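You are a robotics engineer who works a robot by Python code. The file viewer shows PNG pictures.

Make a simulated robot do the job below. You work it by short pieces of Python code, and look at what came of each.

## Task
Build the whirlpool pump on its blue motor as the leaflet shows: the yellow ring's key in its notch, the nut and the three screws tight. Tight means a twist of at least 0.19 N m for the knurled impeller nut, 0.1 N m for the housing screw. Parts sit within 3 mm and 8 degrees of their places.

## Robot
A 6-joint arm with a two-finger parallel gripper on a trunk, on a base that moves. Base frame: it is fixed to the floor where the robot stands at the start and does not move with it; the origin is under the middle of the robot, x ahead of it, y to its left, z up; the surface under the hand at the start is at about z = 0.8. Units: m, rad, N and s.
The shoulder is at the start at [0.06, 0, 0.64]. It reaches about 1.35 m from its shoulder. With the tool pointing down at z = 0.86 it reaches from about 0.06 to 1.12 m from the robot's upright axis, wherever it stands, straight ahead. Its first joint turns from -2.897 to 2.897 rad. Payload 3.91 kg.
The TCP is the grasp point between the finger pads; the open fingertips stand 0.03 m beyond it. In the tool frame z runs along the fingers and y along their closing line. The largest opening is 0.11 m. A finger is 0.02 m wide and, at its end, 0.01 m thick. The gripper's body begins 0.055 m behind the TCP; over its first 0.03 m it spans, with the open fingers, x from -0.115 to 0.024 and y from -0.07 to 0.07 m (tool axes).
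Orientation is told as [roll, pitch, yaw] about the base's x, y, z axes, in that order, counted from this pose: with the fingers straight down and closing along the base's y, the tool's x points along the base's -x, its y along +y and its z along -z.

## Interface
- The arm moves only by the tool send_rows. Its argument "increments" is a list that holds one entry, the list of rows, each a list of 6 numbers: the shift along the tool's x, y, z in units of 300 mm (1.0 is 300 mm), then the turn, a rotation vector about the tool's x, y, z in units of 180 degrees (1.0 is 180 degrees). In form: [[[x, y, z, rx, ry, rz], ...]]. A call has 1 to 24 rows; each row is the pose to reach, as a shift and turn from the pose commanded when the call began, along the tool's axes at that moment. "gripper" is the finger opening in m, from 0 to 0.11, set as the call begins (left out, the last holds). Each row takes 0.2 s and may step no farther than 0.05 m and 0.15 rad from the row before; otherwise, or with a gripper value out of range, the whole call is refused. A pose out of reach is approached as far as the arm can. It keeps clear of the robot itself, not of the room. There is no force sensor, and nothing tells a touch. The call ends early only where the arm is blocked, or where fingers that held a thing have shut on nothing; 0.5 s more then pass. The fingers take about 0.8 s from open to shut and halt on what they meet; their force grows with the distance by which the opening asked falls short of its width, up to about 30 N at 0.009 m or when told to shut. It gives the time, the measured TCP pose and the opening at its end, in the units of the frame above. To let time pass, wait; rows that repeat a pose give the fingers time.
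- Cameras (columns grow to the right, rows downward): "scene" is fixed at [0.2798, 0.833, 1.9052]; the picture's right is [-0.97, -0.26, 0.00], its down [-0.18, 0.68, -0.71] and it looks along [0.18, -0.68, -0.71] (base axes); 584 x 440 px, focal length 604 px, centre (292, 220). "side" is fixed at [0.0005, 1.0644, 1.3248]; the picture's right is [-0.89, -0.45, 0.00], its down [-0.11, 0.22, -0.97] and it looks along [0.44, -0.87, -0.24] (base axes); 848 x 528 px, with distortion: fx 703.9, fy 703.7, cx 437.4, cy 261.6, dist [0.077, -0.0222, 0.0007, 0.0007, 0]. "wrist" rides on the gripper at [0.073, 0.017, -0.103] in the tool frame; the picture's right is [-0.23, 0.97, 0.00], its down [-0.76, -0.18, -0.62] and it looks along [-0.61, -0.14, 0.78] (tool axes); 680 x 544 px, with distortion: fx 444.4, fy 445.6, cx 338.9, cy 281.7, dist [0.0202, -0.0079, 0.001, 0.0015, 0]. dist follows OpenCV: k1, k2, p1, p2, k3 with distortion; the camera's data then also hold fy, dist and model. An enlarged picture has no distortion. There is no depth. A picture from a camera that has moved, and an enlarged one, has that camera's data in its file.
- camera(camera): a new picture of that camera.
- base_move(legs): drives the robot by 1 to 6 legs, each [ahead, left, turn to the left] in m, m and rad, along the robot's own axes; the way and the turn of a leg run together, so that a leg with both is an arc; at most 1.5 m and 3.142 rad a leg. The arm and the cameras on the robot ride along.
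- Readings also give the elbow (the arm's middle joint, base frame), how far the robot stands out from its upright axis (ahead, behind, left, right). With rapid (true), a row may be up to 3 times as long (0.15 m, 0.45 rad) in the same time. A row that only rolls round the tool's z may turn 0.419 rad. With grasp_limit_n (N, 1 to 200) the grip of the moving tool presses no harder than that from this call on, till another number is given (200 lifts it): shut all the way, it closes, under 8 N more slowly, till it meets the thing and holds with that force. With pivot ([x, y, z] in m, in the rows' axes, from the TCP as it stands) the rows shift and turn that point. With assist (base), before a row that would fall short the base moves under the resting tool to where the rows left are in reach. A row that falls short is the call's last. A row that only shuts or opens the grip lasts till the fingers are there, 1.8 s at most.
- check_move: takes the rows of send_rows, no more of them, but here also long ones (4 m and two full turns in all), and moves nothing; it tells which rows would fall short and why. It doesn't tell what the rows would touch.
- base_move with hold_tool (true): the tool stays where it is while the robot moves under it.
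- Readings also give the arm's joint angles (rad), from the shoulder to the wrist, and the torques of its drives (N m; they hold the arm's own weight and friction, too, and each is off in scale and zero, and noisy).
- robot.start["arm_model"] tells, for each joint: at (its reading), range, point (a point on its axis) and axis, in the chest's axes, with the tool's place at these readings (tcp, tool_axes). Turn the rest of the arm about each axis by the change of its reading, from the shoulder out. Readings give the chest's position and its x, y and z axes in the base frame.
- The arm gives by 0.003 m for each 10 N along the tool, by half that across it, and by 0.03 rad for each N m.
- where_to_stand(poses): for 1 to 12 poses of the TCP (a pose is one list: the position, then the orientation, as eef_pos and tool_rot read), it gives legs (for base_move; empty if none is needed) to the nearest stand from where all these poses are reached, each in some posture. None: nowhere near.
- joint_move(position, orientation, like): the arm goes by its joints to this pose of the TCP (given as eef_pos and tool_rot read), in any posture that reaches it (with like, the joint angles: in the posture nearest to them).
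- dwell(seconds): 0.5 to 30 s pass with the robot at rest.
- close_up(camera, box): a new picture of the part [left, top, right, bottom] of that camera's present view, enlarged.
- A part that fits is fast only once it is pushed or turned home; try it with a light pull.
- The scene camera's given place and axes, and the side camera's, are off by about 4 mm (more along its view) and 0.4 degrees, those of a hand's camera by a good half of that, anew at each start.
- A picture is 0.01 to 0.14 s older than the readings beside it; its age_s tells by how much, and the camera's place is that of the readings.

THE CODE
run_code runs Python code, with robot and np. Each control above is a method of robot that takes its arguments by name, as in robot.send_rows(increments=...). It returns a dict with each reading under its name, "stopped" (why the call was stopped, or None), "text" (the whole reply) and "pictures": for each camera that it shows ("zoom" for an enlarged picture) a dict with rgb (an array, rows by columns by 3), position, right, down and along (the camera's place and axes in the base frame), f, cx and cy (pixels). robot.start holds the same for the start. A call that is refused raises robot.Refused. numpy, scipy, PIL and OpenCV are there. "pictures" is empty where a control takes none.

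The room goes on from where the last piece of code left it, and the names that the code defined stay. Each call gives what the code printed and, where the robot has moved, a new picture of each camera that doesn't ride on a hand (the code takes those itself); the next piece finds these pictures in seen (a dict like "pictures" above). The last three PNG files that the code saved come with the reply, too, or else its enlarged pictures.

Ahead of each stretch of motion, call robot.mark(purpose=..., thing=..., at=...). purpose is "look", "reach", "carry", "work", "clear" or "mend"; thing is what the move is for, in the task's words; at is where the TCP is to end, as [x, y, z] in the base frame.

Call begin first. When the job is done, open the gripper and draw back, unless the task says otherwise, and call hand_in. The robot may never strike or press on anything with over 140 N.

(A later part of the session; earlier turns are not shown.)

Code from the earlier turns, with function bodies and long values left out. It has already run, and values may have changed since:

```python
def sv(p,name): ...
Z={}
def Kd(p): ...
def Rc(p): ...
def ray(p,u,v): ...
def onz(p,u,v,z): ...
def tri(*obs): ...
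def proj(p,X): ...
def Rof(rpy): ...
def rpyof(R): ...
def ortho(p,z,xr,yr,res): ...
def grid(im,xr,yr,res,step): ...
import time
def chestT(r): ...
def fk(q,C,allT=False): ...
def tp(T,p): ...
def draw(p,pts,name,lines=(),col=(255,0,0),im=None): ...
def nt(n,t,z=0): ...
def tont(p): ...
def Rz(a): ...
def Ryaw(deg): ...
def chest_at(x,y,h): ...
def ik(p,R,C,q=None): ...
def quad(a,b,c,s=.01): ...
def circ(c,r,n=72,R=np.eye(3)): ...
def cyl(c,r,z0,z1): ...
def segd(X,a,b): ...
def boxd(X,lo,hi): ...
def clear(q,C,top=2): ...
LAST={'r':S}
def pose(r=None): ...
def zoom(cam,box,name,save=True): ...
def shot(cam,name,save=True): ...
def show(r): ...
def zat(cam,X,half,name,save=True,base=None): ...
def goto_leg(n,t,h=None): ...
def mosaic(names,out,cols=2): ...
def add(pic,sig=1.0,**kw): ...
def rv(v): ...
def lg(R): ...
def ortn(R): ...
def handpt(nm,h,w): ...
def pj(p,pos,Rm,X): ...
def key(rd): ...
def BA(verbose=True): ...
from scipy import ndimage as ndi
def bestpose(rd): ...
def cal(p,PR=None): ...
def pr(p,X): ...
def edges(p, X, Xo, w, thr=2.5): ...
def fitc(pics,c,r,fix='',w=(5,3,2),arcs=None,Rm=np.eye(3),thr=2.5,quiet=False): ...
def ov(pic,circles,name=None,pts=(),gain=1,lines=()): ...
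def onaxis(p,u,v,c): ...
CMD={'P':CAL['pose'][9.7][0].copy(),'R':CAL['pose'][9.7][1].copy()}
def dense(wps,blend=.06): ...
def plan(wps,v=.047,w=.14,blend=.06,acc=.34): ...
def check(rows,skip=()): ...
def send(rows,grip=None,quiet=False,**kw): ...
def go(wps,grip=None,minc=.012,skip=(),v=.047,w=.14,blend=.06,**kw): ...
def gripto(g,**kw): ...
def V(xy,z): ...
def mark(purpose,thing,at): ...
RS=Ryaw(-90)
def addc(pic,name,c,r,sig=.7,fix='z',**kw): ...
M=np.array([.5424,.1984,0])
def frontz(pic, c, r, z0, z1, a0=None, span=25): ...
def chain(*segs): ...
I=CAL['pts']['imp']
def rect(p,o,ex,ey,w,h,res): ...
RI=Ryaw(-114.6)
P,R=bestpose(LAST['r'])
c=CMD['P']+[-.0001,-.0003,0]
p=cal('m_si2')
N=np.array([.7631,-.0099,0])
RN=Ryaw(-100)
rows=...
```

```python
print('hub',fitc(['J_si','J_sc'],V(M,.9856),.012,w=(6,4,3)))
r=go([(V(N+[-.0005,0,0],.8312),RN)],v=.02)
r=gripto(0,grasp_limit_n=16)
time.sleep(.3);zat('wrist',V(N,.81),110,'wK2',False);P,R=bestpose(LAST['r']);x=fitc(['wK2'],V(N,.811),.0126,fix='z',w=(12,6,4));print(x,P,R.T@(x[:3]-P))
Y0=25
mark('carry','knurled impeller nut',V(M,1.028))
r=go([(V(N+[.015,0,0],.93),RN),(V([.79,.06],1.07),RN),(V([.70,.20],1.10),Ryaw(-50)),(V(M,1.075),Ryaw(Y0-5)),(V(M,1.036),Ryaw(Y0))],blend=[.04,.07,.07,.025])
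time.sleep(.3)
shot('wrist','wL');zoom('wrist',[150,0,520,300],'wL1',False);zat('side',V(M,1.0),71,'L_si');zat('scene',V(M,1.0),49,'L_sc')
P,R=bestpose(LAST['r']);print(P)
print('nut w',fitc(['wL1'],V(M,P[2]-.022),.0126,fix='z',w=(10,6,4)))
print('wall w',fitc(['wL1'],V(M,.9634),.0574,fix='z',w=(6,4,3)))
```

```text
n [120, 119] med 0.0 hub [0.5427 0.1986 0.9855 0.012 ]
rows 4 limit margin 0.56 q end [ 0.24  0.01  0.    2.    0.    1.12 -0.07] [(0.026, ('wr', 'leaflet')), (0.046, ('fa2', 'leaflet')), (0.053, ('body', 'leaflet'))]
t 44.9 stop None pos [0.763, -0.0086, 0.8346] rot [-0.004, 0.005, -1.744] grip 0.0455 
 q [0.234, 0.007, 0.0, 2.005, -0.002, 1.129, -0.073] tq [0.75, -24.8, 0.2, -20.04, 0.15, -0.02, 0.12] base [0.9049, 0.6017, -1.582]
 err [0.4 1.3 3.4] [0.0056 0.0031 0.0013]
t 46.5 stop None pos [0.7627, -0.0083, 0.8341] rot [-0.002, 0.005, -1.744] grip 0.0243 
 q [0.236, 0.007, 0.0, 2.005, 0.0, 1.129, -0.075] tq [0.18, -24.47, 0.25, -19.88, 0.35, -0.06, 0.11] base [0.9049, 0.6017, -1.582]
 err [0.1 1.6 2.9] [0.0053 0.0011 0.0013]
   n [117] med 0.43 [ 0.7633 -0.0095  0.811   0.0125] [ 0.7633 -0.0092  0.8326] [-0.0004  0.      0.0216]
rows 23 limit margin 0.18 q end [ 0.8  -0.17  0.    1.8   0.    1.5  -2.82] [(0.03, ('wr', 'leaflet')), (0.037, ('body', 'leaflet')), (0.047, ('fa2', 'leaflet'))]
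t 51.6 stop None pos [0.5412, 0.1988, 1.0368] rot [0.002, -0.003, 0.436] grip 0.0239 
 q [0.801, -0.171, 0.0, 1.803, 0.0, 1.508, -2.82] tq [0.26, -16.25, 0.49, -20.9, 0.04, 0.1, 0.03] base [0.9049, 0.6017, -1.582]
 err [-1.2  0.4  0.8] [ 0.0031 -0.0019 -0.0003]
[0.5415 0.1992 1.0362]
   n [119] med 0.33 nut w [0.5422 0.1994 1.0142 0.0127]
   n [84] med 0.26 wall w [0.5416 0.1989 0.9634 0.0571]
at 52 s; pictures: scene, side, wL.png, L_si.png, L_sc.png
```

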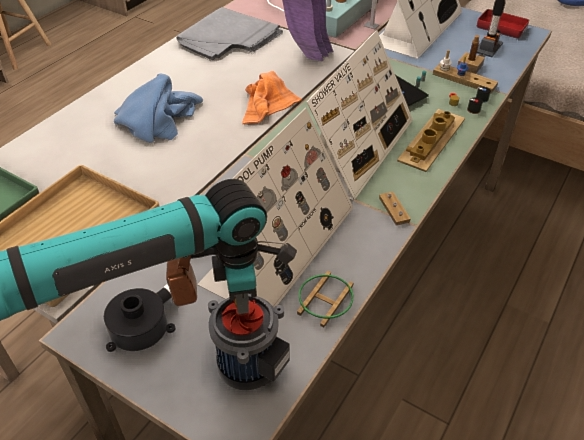

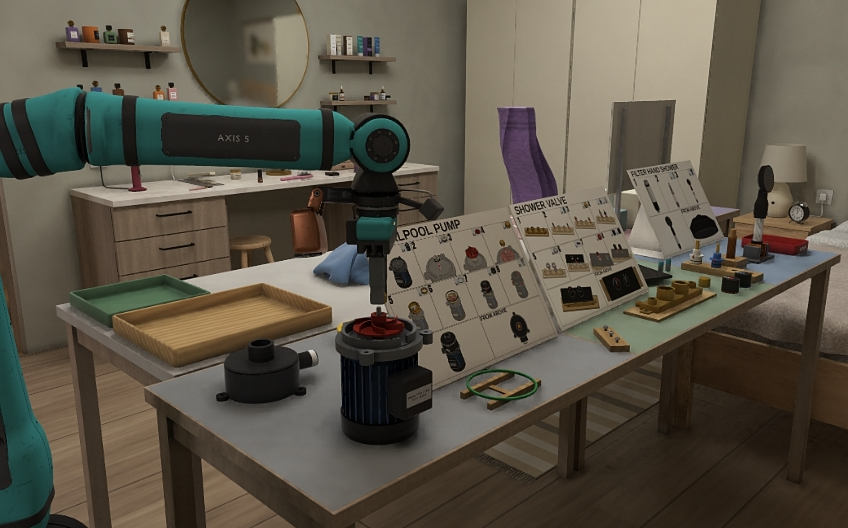

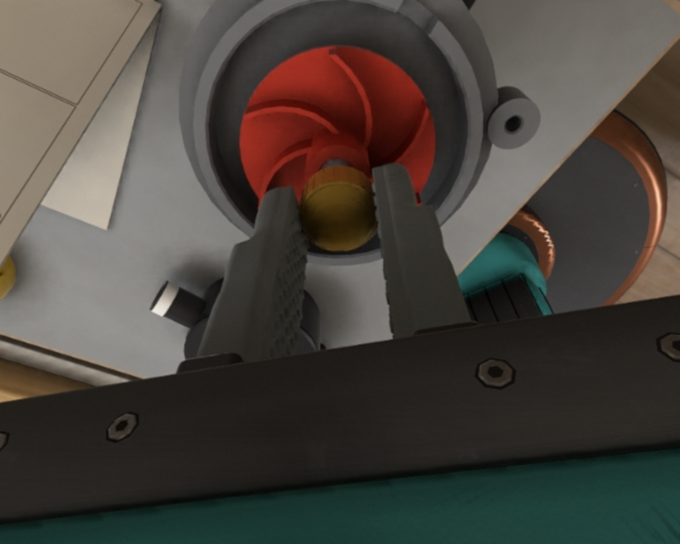

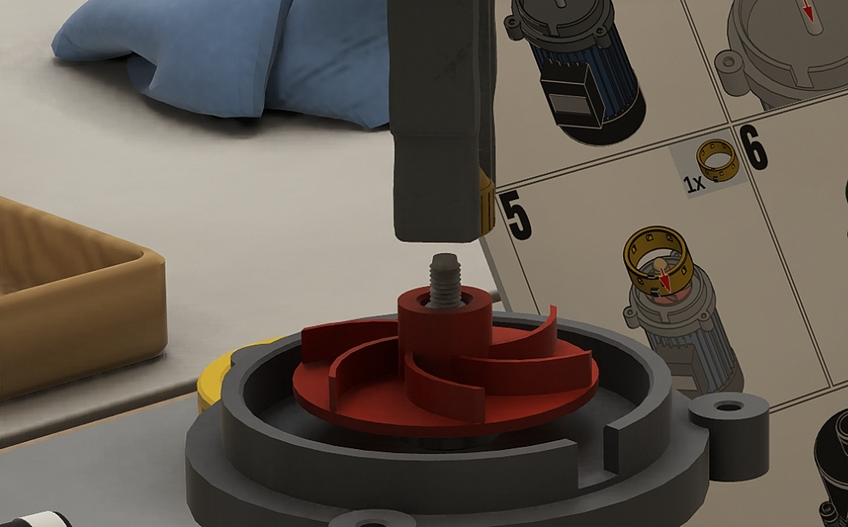

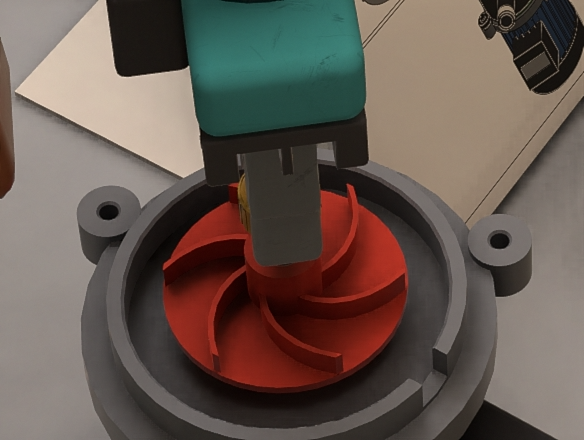

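```python
c=CMD['P']+[-.0001,-.0002,0]
r=go([(V(c,1.0262),None)],v=.005)
time.sleep(.3);zat('side',V(M,1.0),71,'L1_si')
def roll(deg,dz=0,step=.40,acc=.4):
    a=np.radians(abs(deg));n=1
    while True:
        k=np.arange(n);sp=np.minimum(1,np.minimum((k+1)*acc,(n-k-.2)*acc))
        if sp.sum()*step>=a:break
        n+=1
    s=np.cumsum(sp)/sp.sum();P,R=CMD['P'],CMD['R']
    return [(P+R[:,2]*(-dz)*x,R@rv([0,0,np.radians(deg)*x])) for x in s]   # deg>0: clockwise from above
mark('work','knurled impeller nut',V(c,1.018))
r=send(roll(115,step=.25))
time.sleep(.3);zat('side',V(M,1.0),71,'L2_si');shot('wrist','wL2');print(frontz('L2_si',M,.0126,.98,1.012,span=15))
```

```text
rows 5 limit margin 0.19 q end [ 0.8  -0.17  0.    1.82 -0.    1.49 -2.82] [(0.081, ('body', 'motor')), (0.092, ('brown', 'motor')), (0.121, ('cam', 'motor'))]
t 53.1 stop None pos [0.5422, 0.1984, 1.0282] rot [0.002, -0.003, 0.436] grip 0.0239 
 q [0.799, -0.169, 0.0, 1.82, 0.0, 1.491, -2.819] tq [0.17, -15.41, 0.21, -20.91, 0.07, 0.09, 0.12] base [0.9049, 0.6017, -1.582]
 err [-0.1  0.2  2. ] [ 0.0031 -0.0019 -0.0003]
t 55.7 stop None pos [0.5424, 0.2003, 1.0264] rot [0.0, -0.002, -1.566] grip 0.0239 
 q [0.803, -0.173, 0.0, 1.824, 0.003, 1.487, -0.82] tq [1.15, -15.2, 0.41, -21.38, 0.22, -0.05, -0.02] base [0.9049, 0.6017, -1.582]
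 err [0.1 2.1 0.2] [-0.002  -0.      0.0048]
[(0.9858, 1.1), (0.9875, 1.5), (0.9882, 1.0), (0.9888, 1.2), (0.9895, 1.0), (0.9901, 0.4), (0.9906, 0.5), (0.9912, 0.8), (0.9919, 0.6), (0.9925, 0.5), (0.9943, 1.9), (0.9948, 2.6), (0.9954, 0.4), (1.0058, 1.0), (1.0064, 1.3), (1.0069, 0.4), (1.0101, 0.5), (1.0112, 0.4)]
at 56 s; pictures: scene, side, L1_si.png, L2_si.png, wL2.png
```

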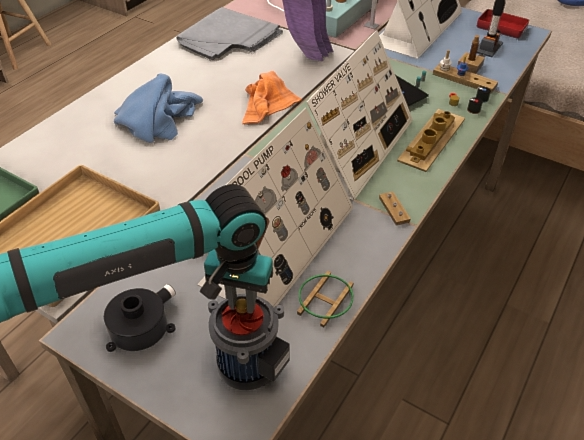

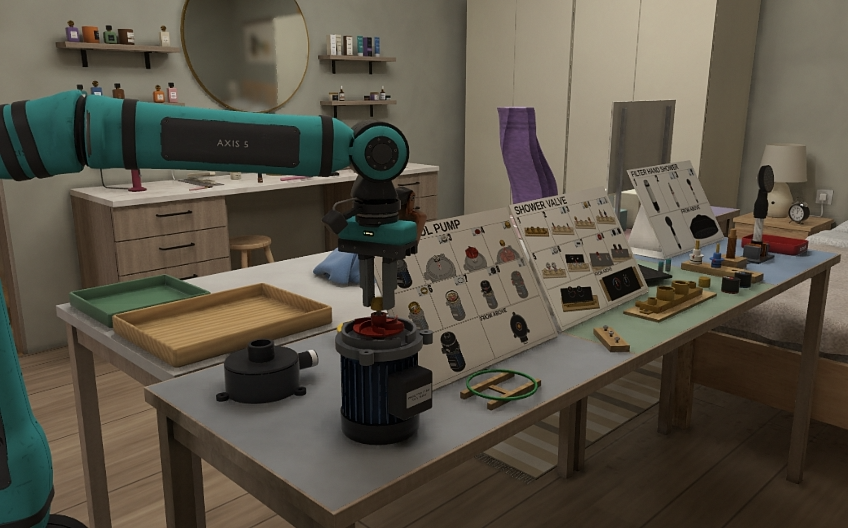

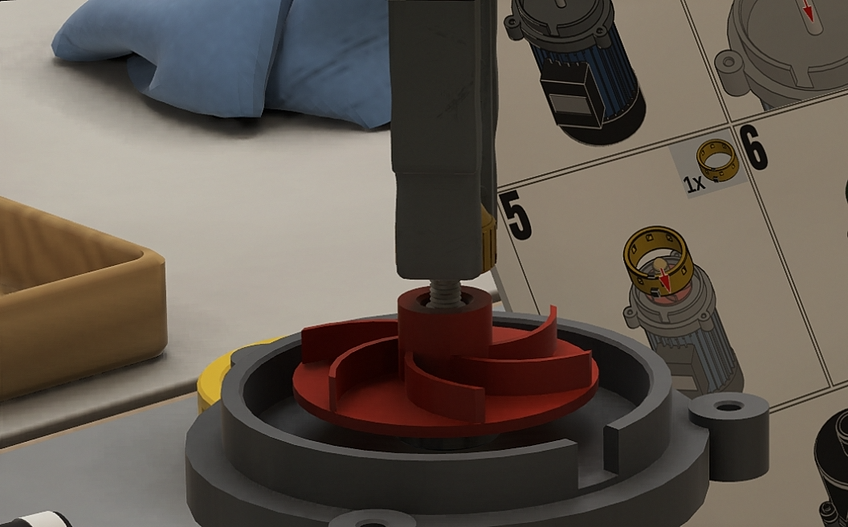

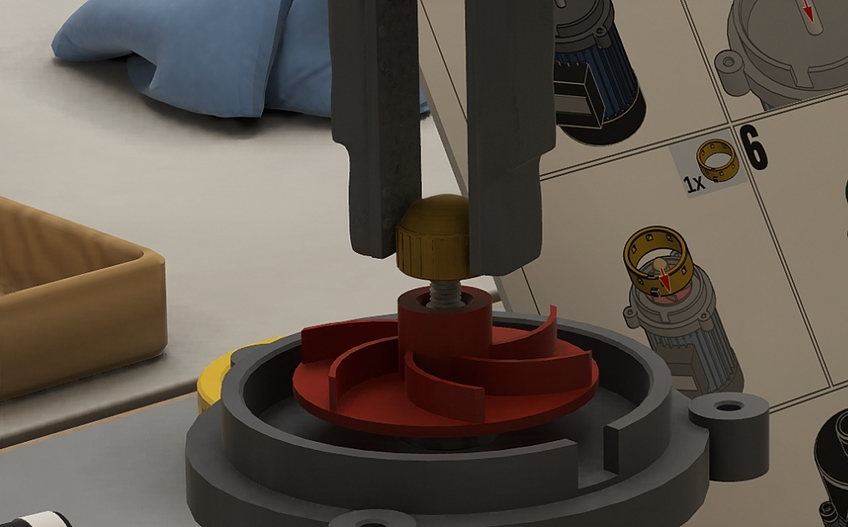

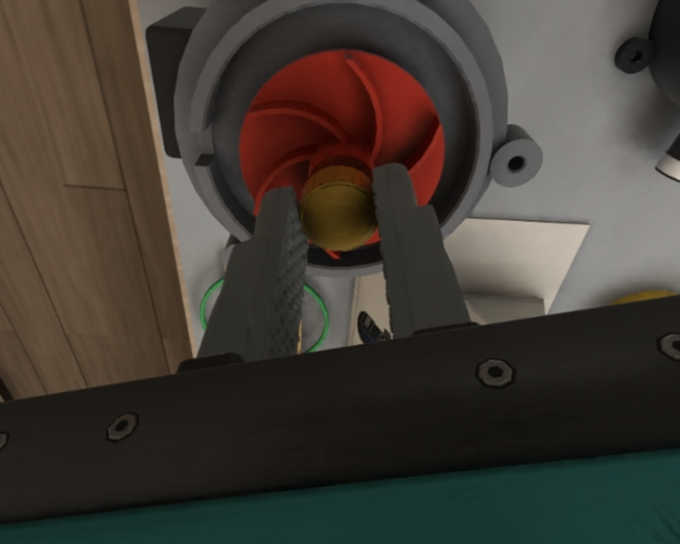

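```python
def nutz(name='L2_si'):
    time.sleep(.3);zat('side',V(M,1.0),71,name);return [a for a in frontz(name,M,.0126,.982,1.012,span=15) if a[1]>.9]
r=send(roll(8,dz=-.004,step=.08))
print(nutz())
```

```text
t 56.8 stop None pos [0.5427, 0.1993, 1.0242] rot [-0.001, -0.002, -1.709] grip 0.0239 
 q [0.801, -0.173, 0.0, 1.829, 0.002, 1.48, -0.675] tq [2.11, -15.47, 0.24, -21.07, -0.15, -0.36, 0.03] base [0.9049, 0.6017, -1.582]
 err [0.4 1.1 2. ] [-0.0018  0.0013  0.0014]
[(0.9857, 1.2), (0.9874, 1.4), (0.9888, 1.0), (0.9903, 2.0), (0.9909, 2.5)]
at 57 s; pictures: scene, side, L2_si.png
```

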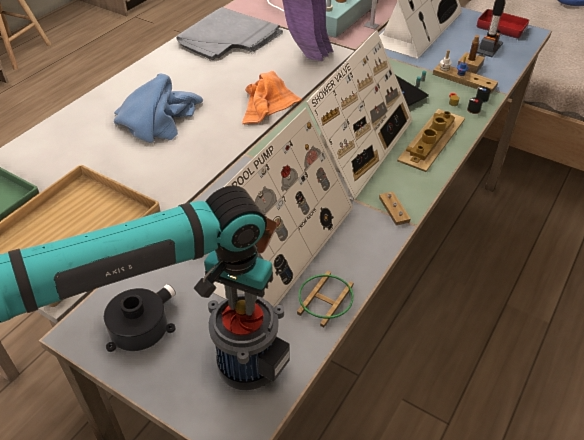

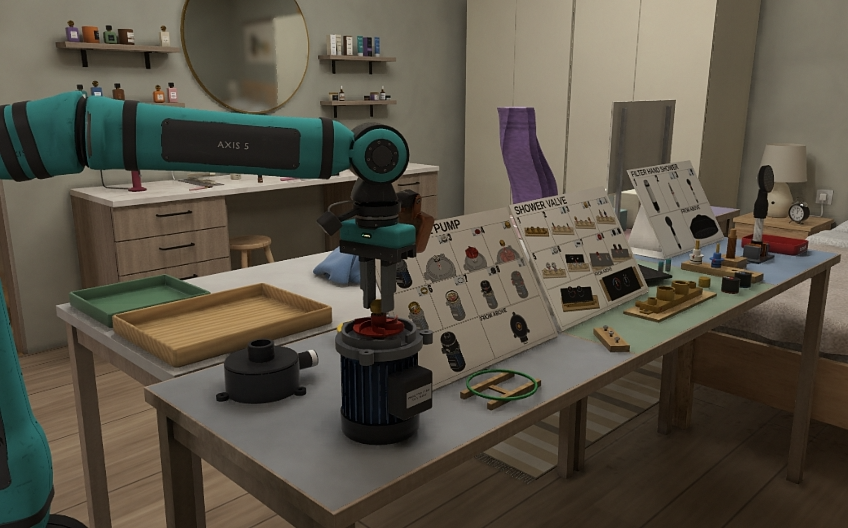

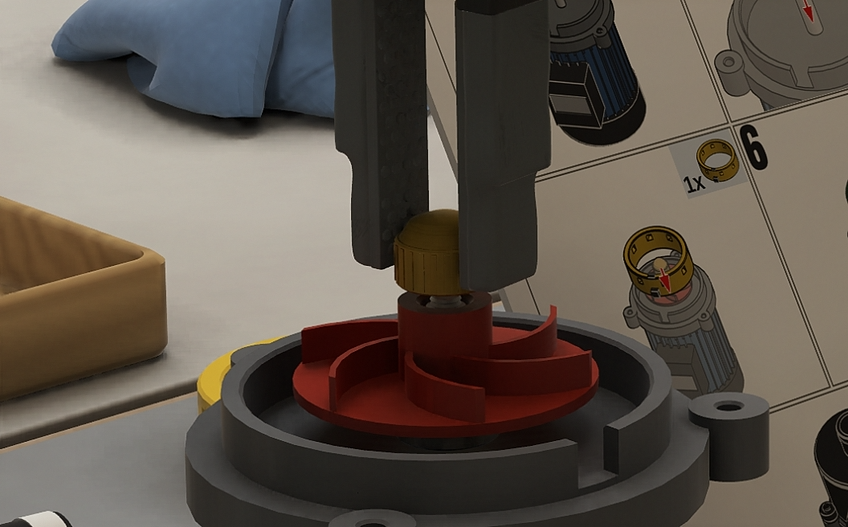

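```python
r=send(roll(6,dz=-.004,step=.08))
print(nutz())
```

```text
t 57.8 stop None pos [0.5426, 0.1995, 1.0238] rot [0.0, -0.003, -1.81] grip 0.0244 
 q [0.801, -0.173, 0.0, 1.833, 0.003, 1.478, -0.576] tq [0.86, -11.9, 0.44, -16.48, -0.06, -0.07, 0.04] base [0.9049, 0.6017, -1.582]
 err [0.3 1.3 5.6] [-0.0029  0.0007  0.0051]
[(0.9857, 1.2), (0.9874, 1.5), (0.9903, 2.1), (0.9909, 2.2)]
at 58 s; pictures: scene, side, L2_si.png
```

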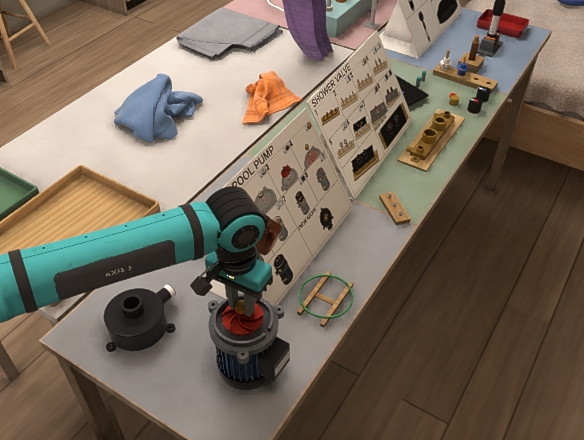

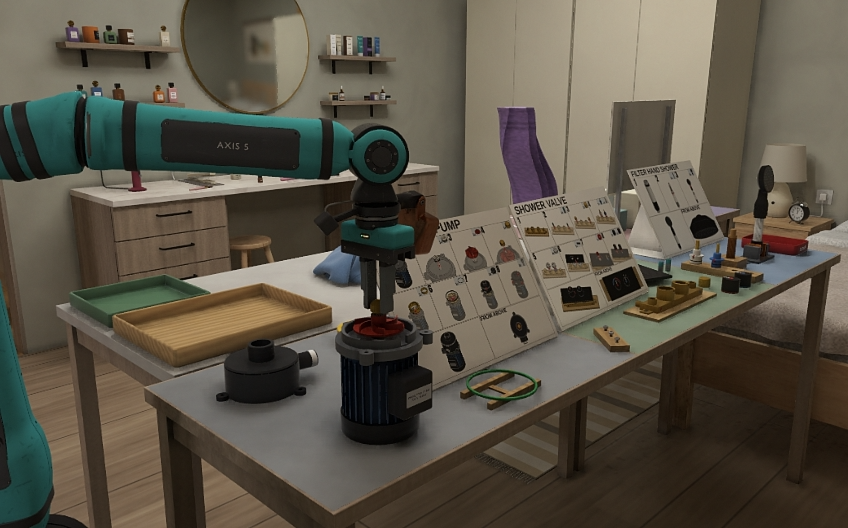

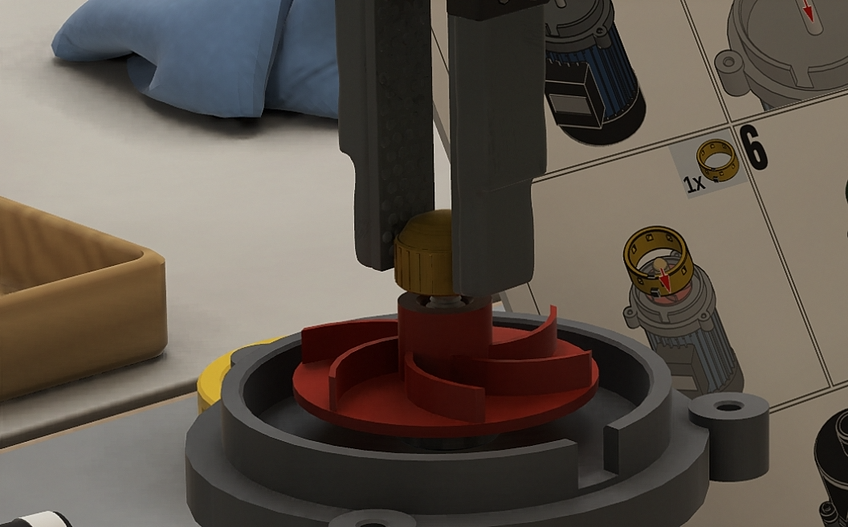

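```python
r=send(roll(181,dz=0,step=.35))
print(nutz());shot('wrist','wL3')
```

```text
t 60.6 stop None pos [0.5425, 0.1988, 1.0234] rot [0.0, 0.005, 1.313] grip 0.0244 
 q [0.801, -0.173, 0.0, 1.834, 0.003, 1.475, 2.585] tq [1.46, -12.04, 0.1, -18.12, -0.07, 0.35, 0.04] base [0.9049, 0.6017, -1.582]
 err [0.2 0.6 5.2] [-0.0048  0.0013  0.004 ]
[(0.9857, 1.3), (0.9874, 1.3), (0.9897, 1.8), (0.9902, 1.9), (1.0018, 1.0)]
at 61 s; pictures: scene, side, L2_si.png, wL3.png
```

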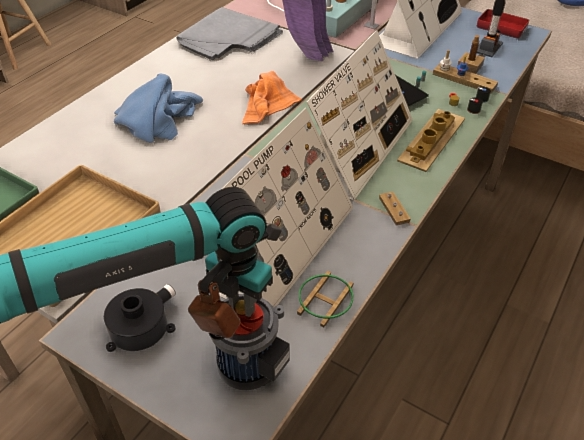

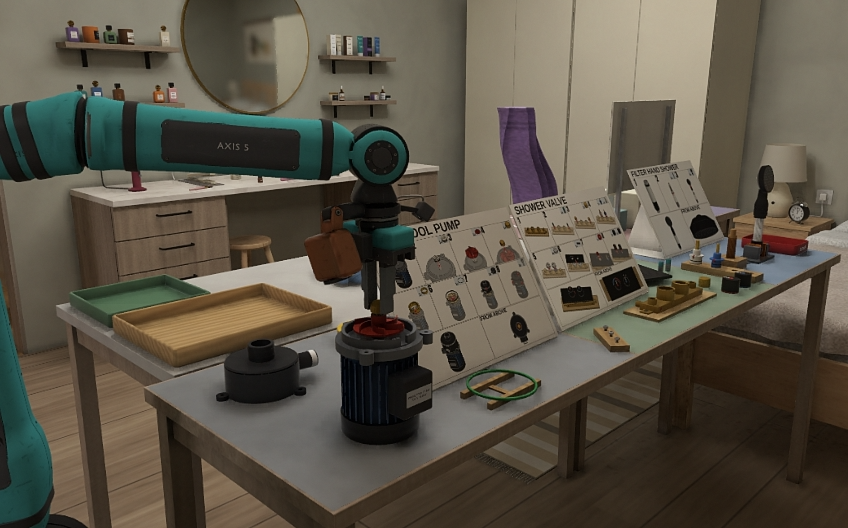

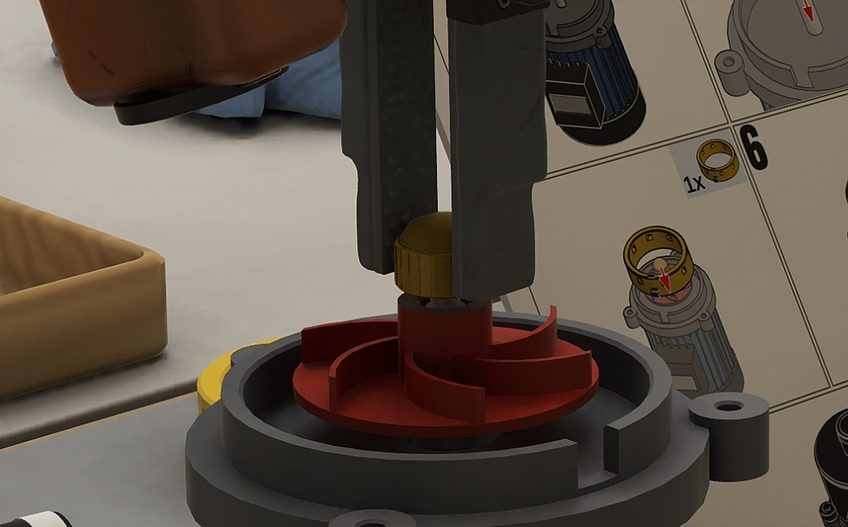

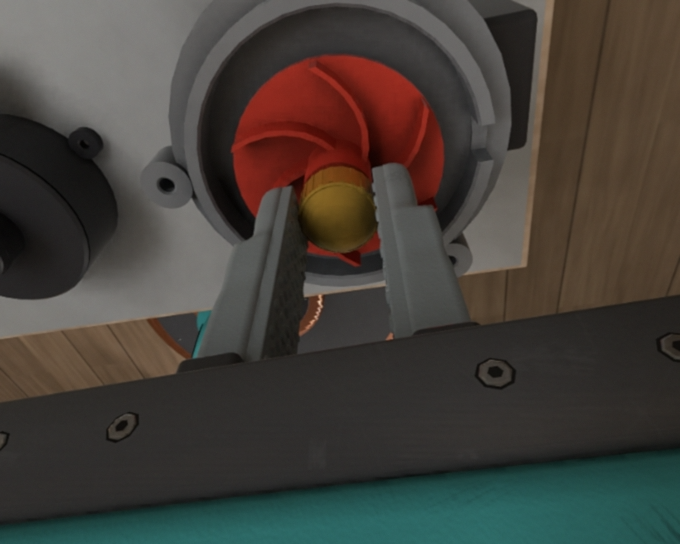

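```python
def hold(n=1): return [(CMD['P'],CMD['R'])]*n
def nut_back(deg,dz):
    send(hold(1)+roll(-deg,dz=dz,step=.41),.04,quiet=True);return gripto(0,quiet=True)
for i in range(3):
    r=nut_back(315,0.0005 if i==0 else .0011);print('grip',r['grip_width'],r['joint angles'][6],r['joint torques'])
    r=send(roll(315,dz=-.0011,step=.41))
    print(nutz())
    if r['stopped'] or r['joint torques'][6]>.2:break
```

```text
grip 0.0237 -2.906 [1.59, -14.65, 0.52, -20.72, -0.46, 0.32, 0.11]
t 69.9 stop None pos [0.5423, 0.1988, 1.0195] rot [0.001, 0.002, 1.311] grip 0.0237 
 q [0.799, -0.173, 0.0, 1.84, 0.0, 1.47, 2.592] tq [1.96, -14.71, 0.29, -20.39, -0.23, 0.32, 0.1] base [0.9049, 0.6017, -1.582]
 err [0.  0.6 1.9] [-0.0017  0.0015  0.002 ]
[(0.9857, 1.3), (0.9873, 1.4), (0.9886, 1.0), (0.9891, 1.2), (1.0001, 1.0), (1.0106, 1.1), (1.0116, 5.1)]
grip 0.0242 -2.909 [1.13, -15.19, 0.68, -20.88, -0.21, 0.28, 0.09]
t 79.0 stop None pos [0.542, 0.1984, 1.0194] rot [0.005, 0.002, 1.312] grip 0.0242 
 q [0.799, -0.173, 0.0, 1.84, 0.0, 1.468, 2.587] tq [1.14, -15.22, 0.35, -20.12, -0.3, 0.29, 0.07] base [0.9049, 0.6017, -1.582]
 err [-0.3  0.2  1.8] [-0.0006  0.0053  0.003 ]
[(0.9857, 1.4), (0.9872, 1.6), (0.9881, 1.6), (1.0096, 1.0), (1.0106, 6.3)]
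grip 0.0237 -2.906 [1.26, -15.26, 0.56, -20.62, -0.36, 0.16, 0.09]
t 88.3 stop None pos [0.5416, 0.1991, 1.0184] rot [0.003, 0.001, 1.311] grip 0.0234 
 q [0.799, -0.173, 0.0, 1.84, 0.0, 1.47, 2.592] tq [1.36, -14.93, 0.44, -20.67, -0.16, 0.09, 0.13] base [0.9049, 0.6017, -1.582]
 err [-0.7  0.9  0.8] [-0.0002  0.0032  0.002 ]
[(0.9857, 1.6), (0.9869, 2.9), (1.0095, 5.3)]
at 88 s; pictures: scene, side, L2_si.png
```

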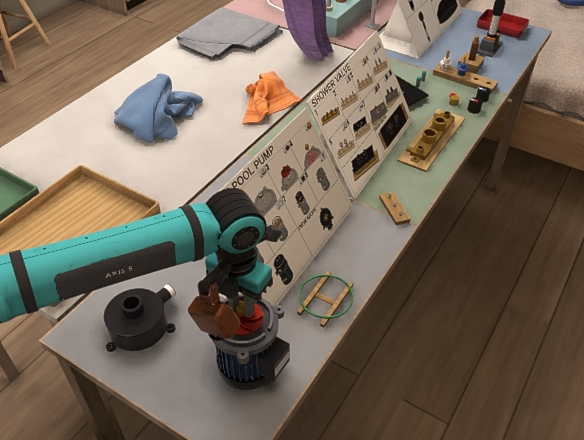

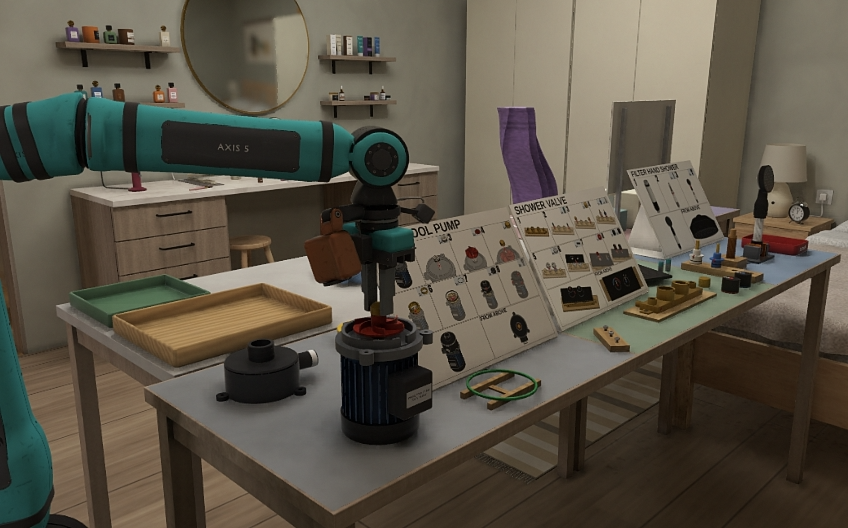

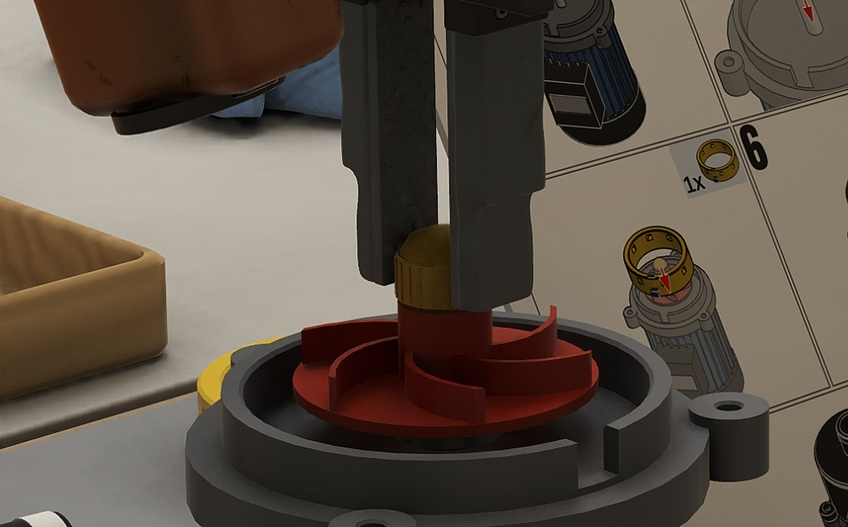

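```python
r=nut_back(315,.0005)
r=send(roll(225,dz=-.0008,step=.41));print(nutz())
for i in range(3):
    if r['joint torques'][6]>.2:break
    r=send(roll(33,dz=-.0001,step=.3));print(nutz())
```

```text
t 96.8 stop None pos [0.5426, 0.1988, 1.0194] rot [0.002, 0.003, 2.876] grip 0.0244 
 q [0.801, -0.171, 0.0, 1.838, 0.005, 1.473, 1.021] tq [-0.46, -14.07, 0.42, -21.3, 0.33, -0.38, 0.08] base [0.9049, 0.6017, -1.582]
 err [0.3 0.6 2.1] [-0.0027 -0.0024 -0.0038]
[(0.9862, 2.6), (1.0086, 10.1)]
t 98.2 stop None pos [0.5426, 0.1989, 1.0193] rot [0.001, 0.004, 2.303] grip 0.0244 
 q [0.803, -0.173, 0.0, 1.84, 0.005, 1.47, 1.593] tq [1.5, -15.71, 0.52, -20.59, -0.17, 0.08, 0.1] base [0.9049, 0.6017, -1.582]
 err [0.3 0.7 2.1] [-0.0036 -0.0019 -0.0008]
[(0.986, 3.1), (1.0085, 10.4)]
t 99.5 stop None pos [0.5427, 0.199, 1.0192] rot [0.004, 0.005, 1.727] grip 0.0244 
 q [0.801, -0.173, 0.0, 1.84, 0.003, 1.468, 2.169] tq [1.48, -14.93, 0.37, -20.4, -0.25, 0.36, 0.11] base [0.9049, 0.6017, -1.582]
 err [0.4 0.8 2.1] [-0.0056  0.0032 -0.0009]
[(0.9854, 1.2), (0.9859, 3.2), (1.0084, 9.5)]
t 100.9 stop None pos [0.543, 0.1991, 1.019] rot [0.002, 0.001, 1.157] grip 0.0239 
 q [0.799, -0.173, 0.0, 1.84, -0.002, 1.47, 2.745] tq [0.08, -14.2, 0.42, -20.78, 0.44, -0.22, 0.23] base [0.9049, 0.6017, -1.582]
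 err [0.7 0.9 2. ] [-0.0001  0.0022  0.0051]
[(0.9858, 2.6)]
at 101 s; pictures: scene, side, L2_si.png
```

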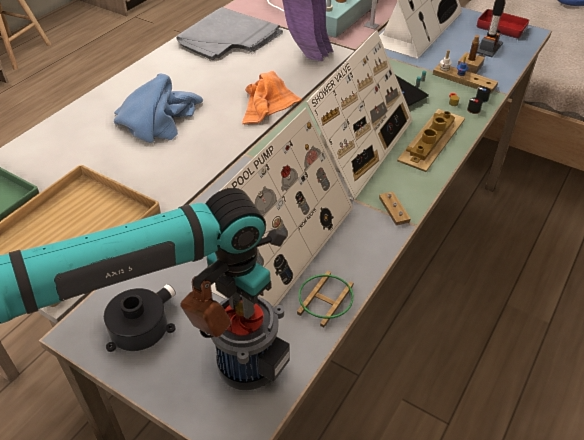

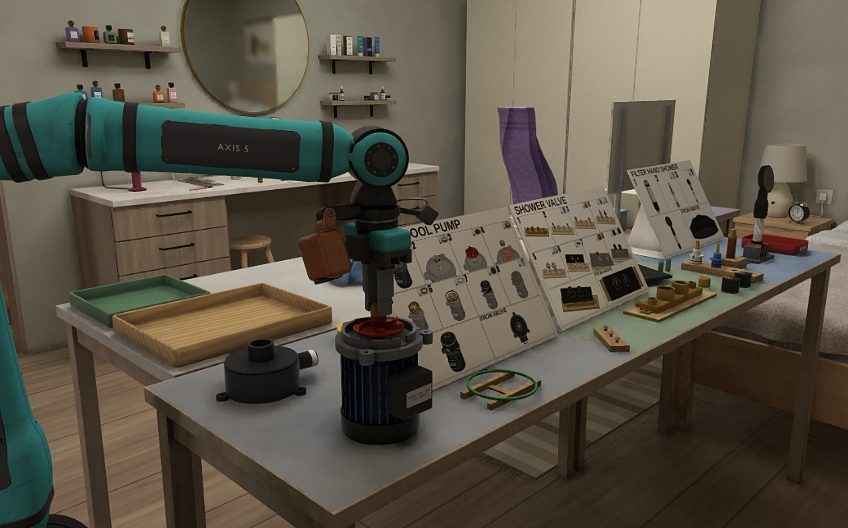

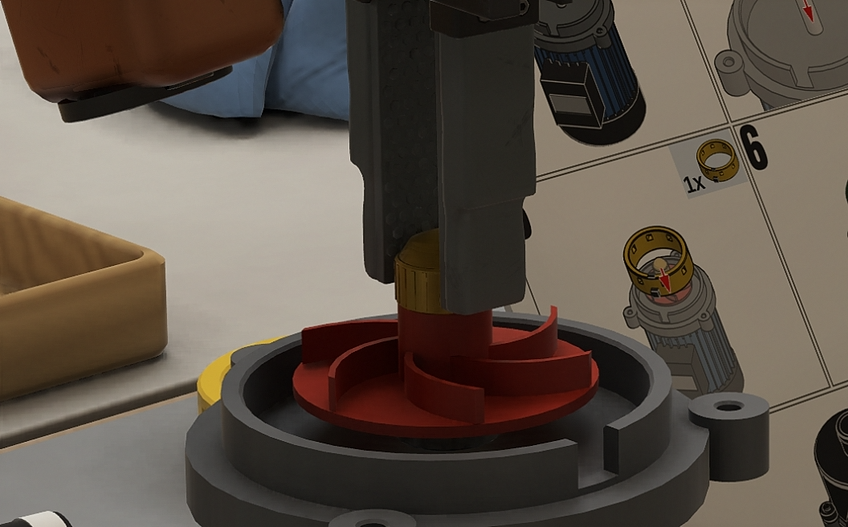

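```python
zat('wrist',V(M,.995),90,'wN0',False)
for i in range(2):
    r=send(roll(6,step=.1));time.sleep(.3);zat('wrist',V(M,.995),90,'wN%d'%(i+1),False)
    if r['joint torques'][6]>.42:break
mosaic(['wN0','wN1']+(['wN2'] if 'wN2' in Z else []),'d.png',3);print(nutz())
```

```text
t 102.0 stop None pos [0.5427, 0.1986, 1.019] rot [0.004, -0.001, 1.055] grip 0.0237 
 q [0.798, -0.171, 0.0, 1.838, -0.003, 1.473, 2.848] tq [1.11, -15.2, 0.31, -20.6, 0.24, 0.0, 0.23] base [0.9049, 0.6017, -1.582]
 err [0.4 0.4 2. ] [0.0029 0.003  0.0078]
t 103.1 stop None pos [0.5428, 0.1991, 1.0189] rot [-0.003, 0.001, 0.945] grip 0.0242 
 q [0.803, -0.173, 0.0, 1.84, 0.003, 1.471, 2.951] tq [1.75, -15.24, 0.46, -20.31, -0.01, 0.02, 0.19] base [0.9049, 0.6017, -1.582]
 err [0.5 0.9 1.9] [-0.0026 -0.0018  0.0025]
[(0.9849, 1.8)]
at 103 s; pictures: scene, side, L2_si.png
```

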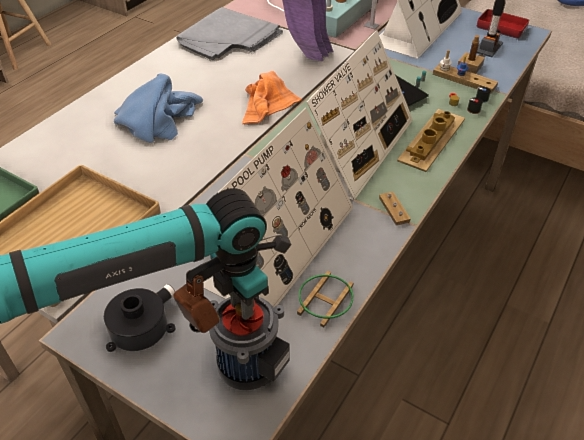

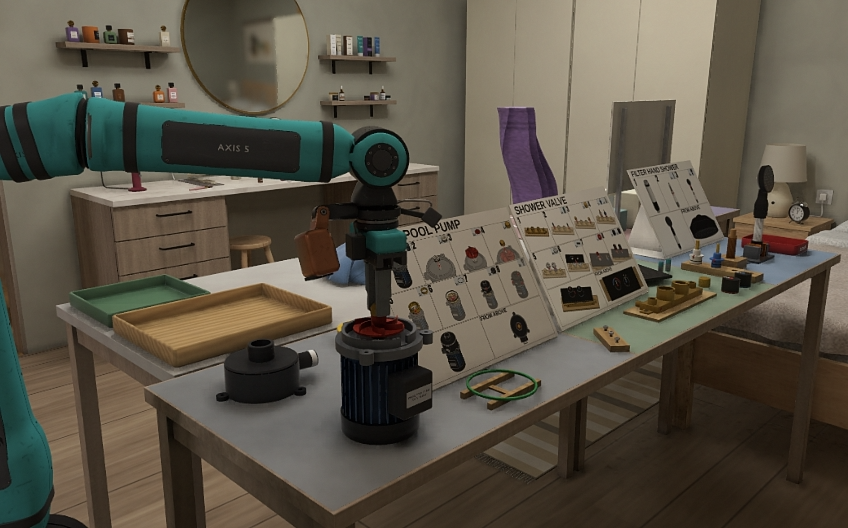

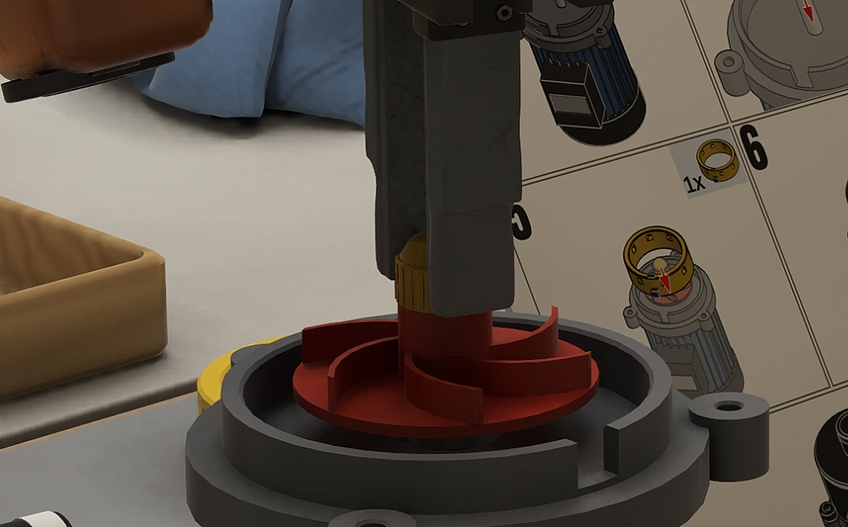

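```python
ims=[np.clip(np.asarray(Z[k]['rgb'],float)[40:400,150:530]*2,0,255) for k in('wN0','wN1','wN2')]
mosaic(ims,'e.png',3)
def knurl(k):
    p=cal(k,(np.zeros(3),np.eye(3)));a=np.radians(np.arange(-35,60,.25));zs=np.linspace(.025,.031,15)
    X=np.stack([np.broadcast_to(.0126*np.cos(a),(15,len(a))),np.broadcast_to(.0126*np.sin(a),(15,len(a))),np.broadcast_to(zs[:,None],(15,len(a)))],-1);u=pr(p,X)
    v=ndi.map_coordinates(np.asarray(p['rgb'],float)[...,0],[u[...,1],u[...,0]],order=1).mean(0);v-=ndi.gaussian_filter1d(v,20)
    from scipy.signal import find_peaks
    return np.degrees(a[find_peaks(-v,height=1.5,distance=20)[0]])
for k in('wN0','wN1','wN2'):print(knurl(k))
```

```text
[-29.25 -14.     1.5   17.25  41.25  56.  ]
[-30.5  -15.5   -0.25   5.75  15.25  24.5   30.5   39.25  54.5 ]
[-22.25  -6.75   9.    18.25  24.25  32.75  48.    58.25]
at 103 s; pictures: e.png
```

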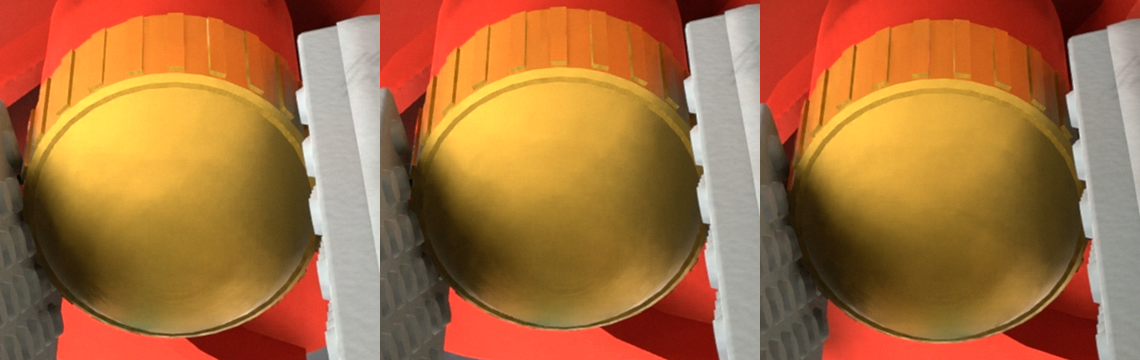

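```python
send(hold(1)+roll(-250,dz=0,step=.41),.04,quiet=True,grasp_limit_n=200);r=gripto(0)
time.sleep(.3);zat('wrist',V(M,.995),90,'wN0',False);print(knurl('wN0'))
for i in range(4):
    r=send(roll(6,step=.1));time.sleep(.3);zat('wrist',V(M,.995),90,'wN%d'%(i+1),False);print(knurl('wN%d'%(i+1)))
    if r['joint torques'][6]>.42:break
ims=[np.clip(np.asarray(Z['wN%d'%k]['rgb'],float)[40:400,150:530]*2,0,255) for k in range(i+2)]
mosaic(ims,'f.png',3);print(nutz())
```

```text
t 107.3 stop None pos [0.542, 0.1991, 1.018] rot [0.0, 0.004, -0.976] grip 0.0233 
 q [0.798, -0.171, 0.0, 1.84, -0.003, 1.471, -1.405] tq [0.48, -15.01, 0.37, -20.71, 0.22, -0.22, 0.09] base [0.9049, 0.6017, -1.582]
 err [-0.3  0.9  1. ] [0.0033 0.0022 0.0014]
[-27.   -11.75   4.25  13.25  19.25  28.    43.    57.  ]
t 108.3 stop None pos [0.5424, 0.1988, 1.0173] rot [0.001, 0.002, -1.071] grip 0.0233 
 q [0.799, -0.171, 0.0, 1.838, -0.002, 1.473, -1.311] tq [0.77, -14.88, 0.54, -20.74, 0.13, 0.09, 0.29] base [0.9049, 0.6017, -1.582]
 err [0.1 0.6 0.3] [0.0022 0.0001 0.0111]
[-28.75 -13.75   1.5   17.25  25.75  41.    54.75]
t 109.3 stop None pos [0.5423, 0.1989, 1.0173] rot [0.003, 0.002, -1.172] grip 0.0234 
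 q [0.799, -0.169, 0.0, 1.838, -0.002, 1.477, -1.21] tq [-0.23, -13.89, 0.25, -21.14, 0.62, -0.28, 0.38] base [0.9049, 0.6017, -1.582]
 err [0.  0.7 0.3] [ 0.003  -0.002   0.0148]
[-30.75 -15.75  -0.75  14.75  23.5   38.75  53.5 ]
t 110.4 stop None pos [0.5424, 0.1992, 1.0172] rot [-0.002, -0.002, -1.281] grip 0.0236 
 q [0.801, -0.173, 0.0, 1.84, 0.002, 1.47, -1.103] tq [1.4, -14.57, 0.31, -20.88, 0.12, 0.0, 0.24] base [0.9049, 0.6017, -1.582]
 err [0.1 1.  0.2] [-0.0025  0.0014  0.0105]
[-20.25  -5.25   3.25  10.5   17.75  34.    42.25  49.25  55.  ]
t 111.4 stop None pos [0.5424, 0.199, 1.0172] rot [0.003, 0.002, -1.388] grip 0.0239 
 q [0.801, -0.171, 0.0, 1.84, 0.002, 1.473, -0.995] tq [0.75, -14.93, 0.52, -20.7, 0.2, -0.12, 0.23] base [0.9049, 0.6017, -1.582]
 err [0.1 0.8 0.2] [ 0.0025 -0.0026  0.0083]
[-26.5  -11.5    4.25  11.75  19.25  27.75  36.25  43.    58.  ]
[(0.9858, 3.4), (1.0083, 11.8)]
at 111 s; pictures: scene, side, f.png, L2_si.png
```

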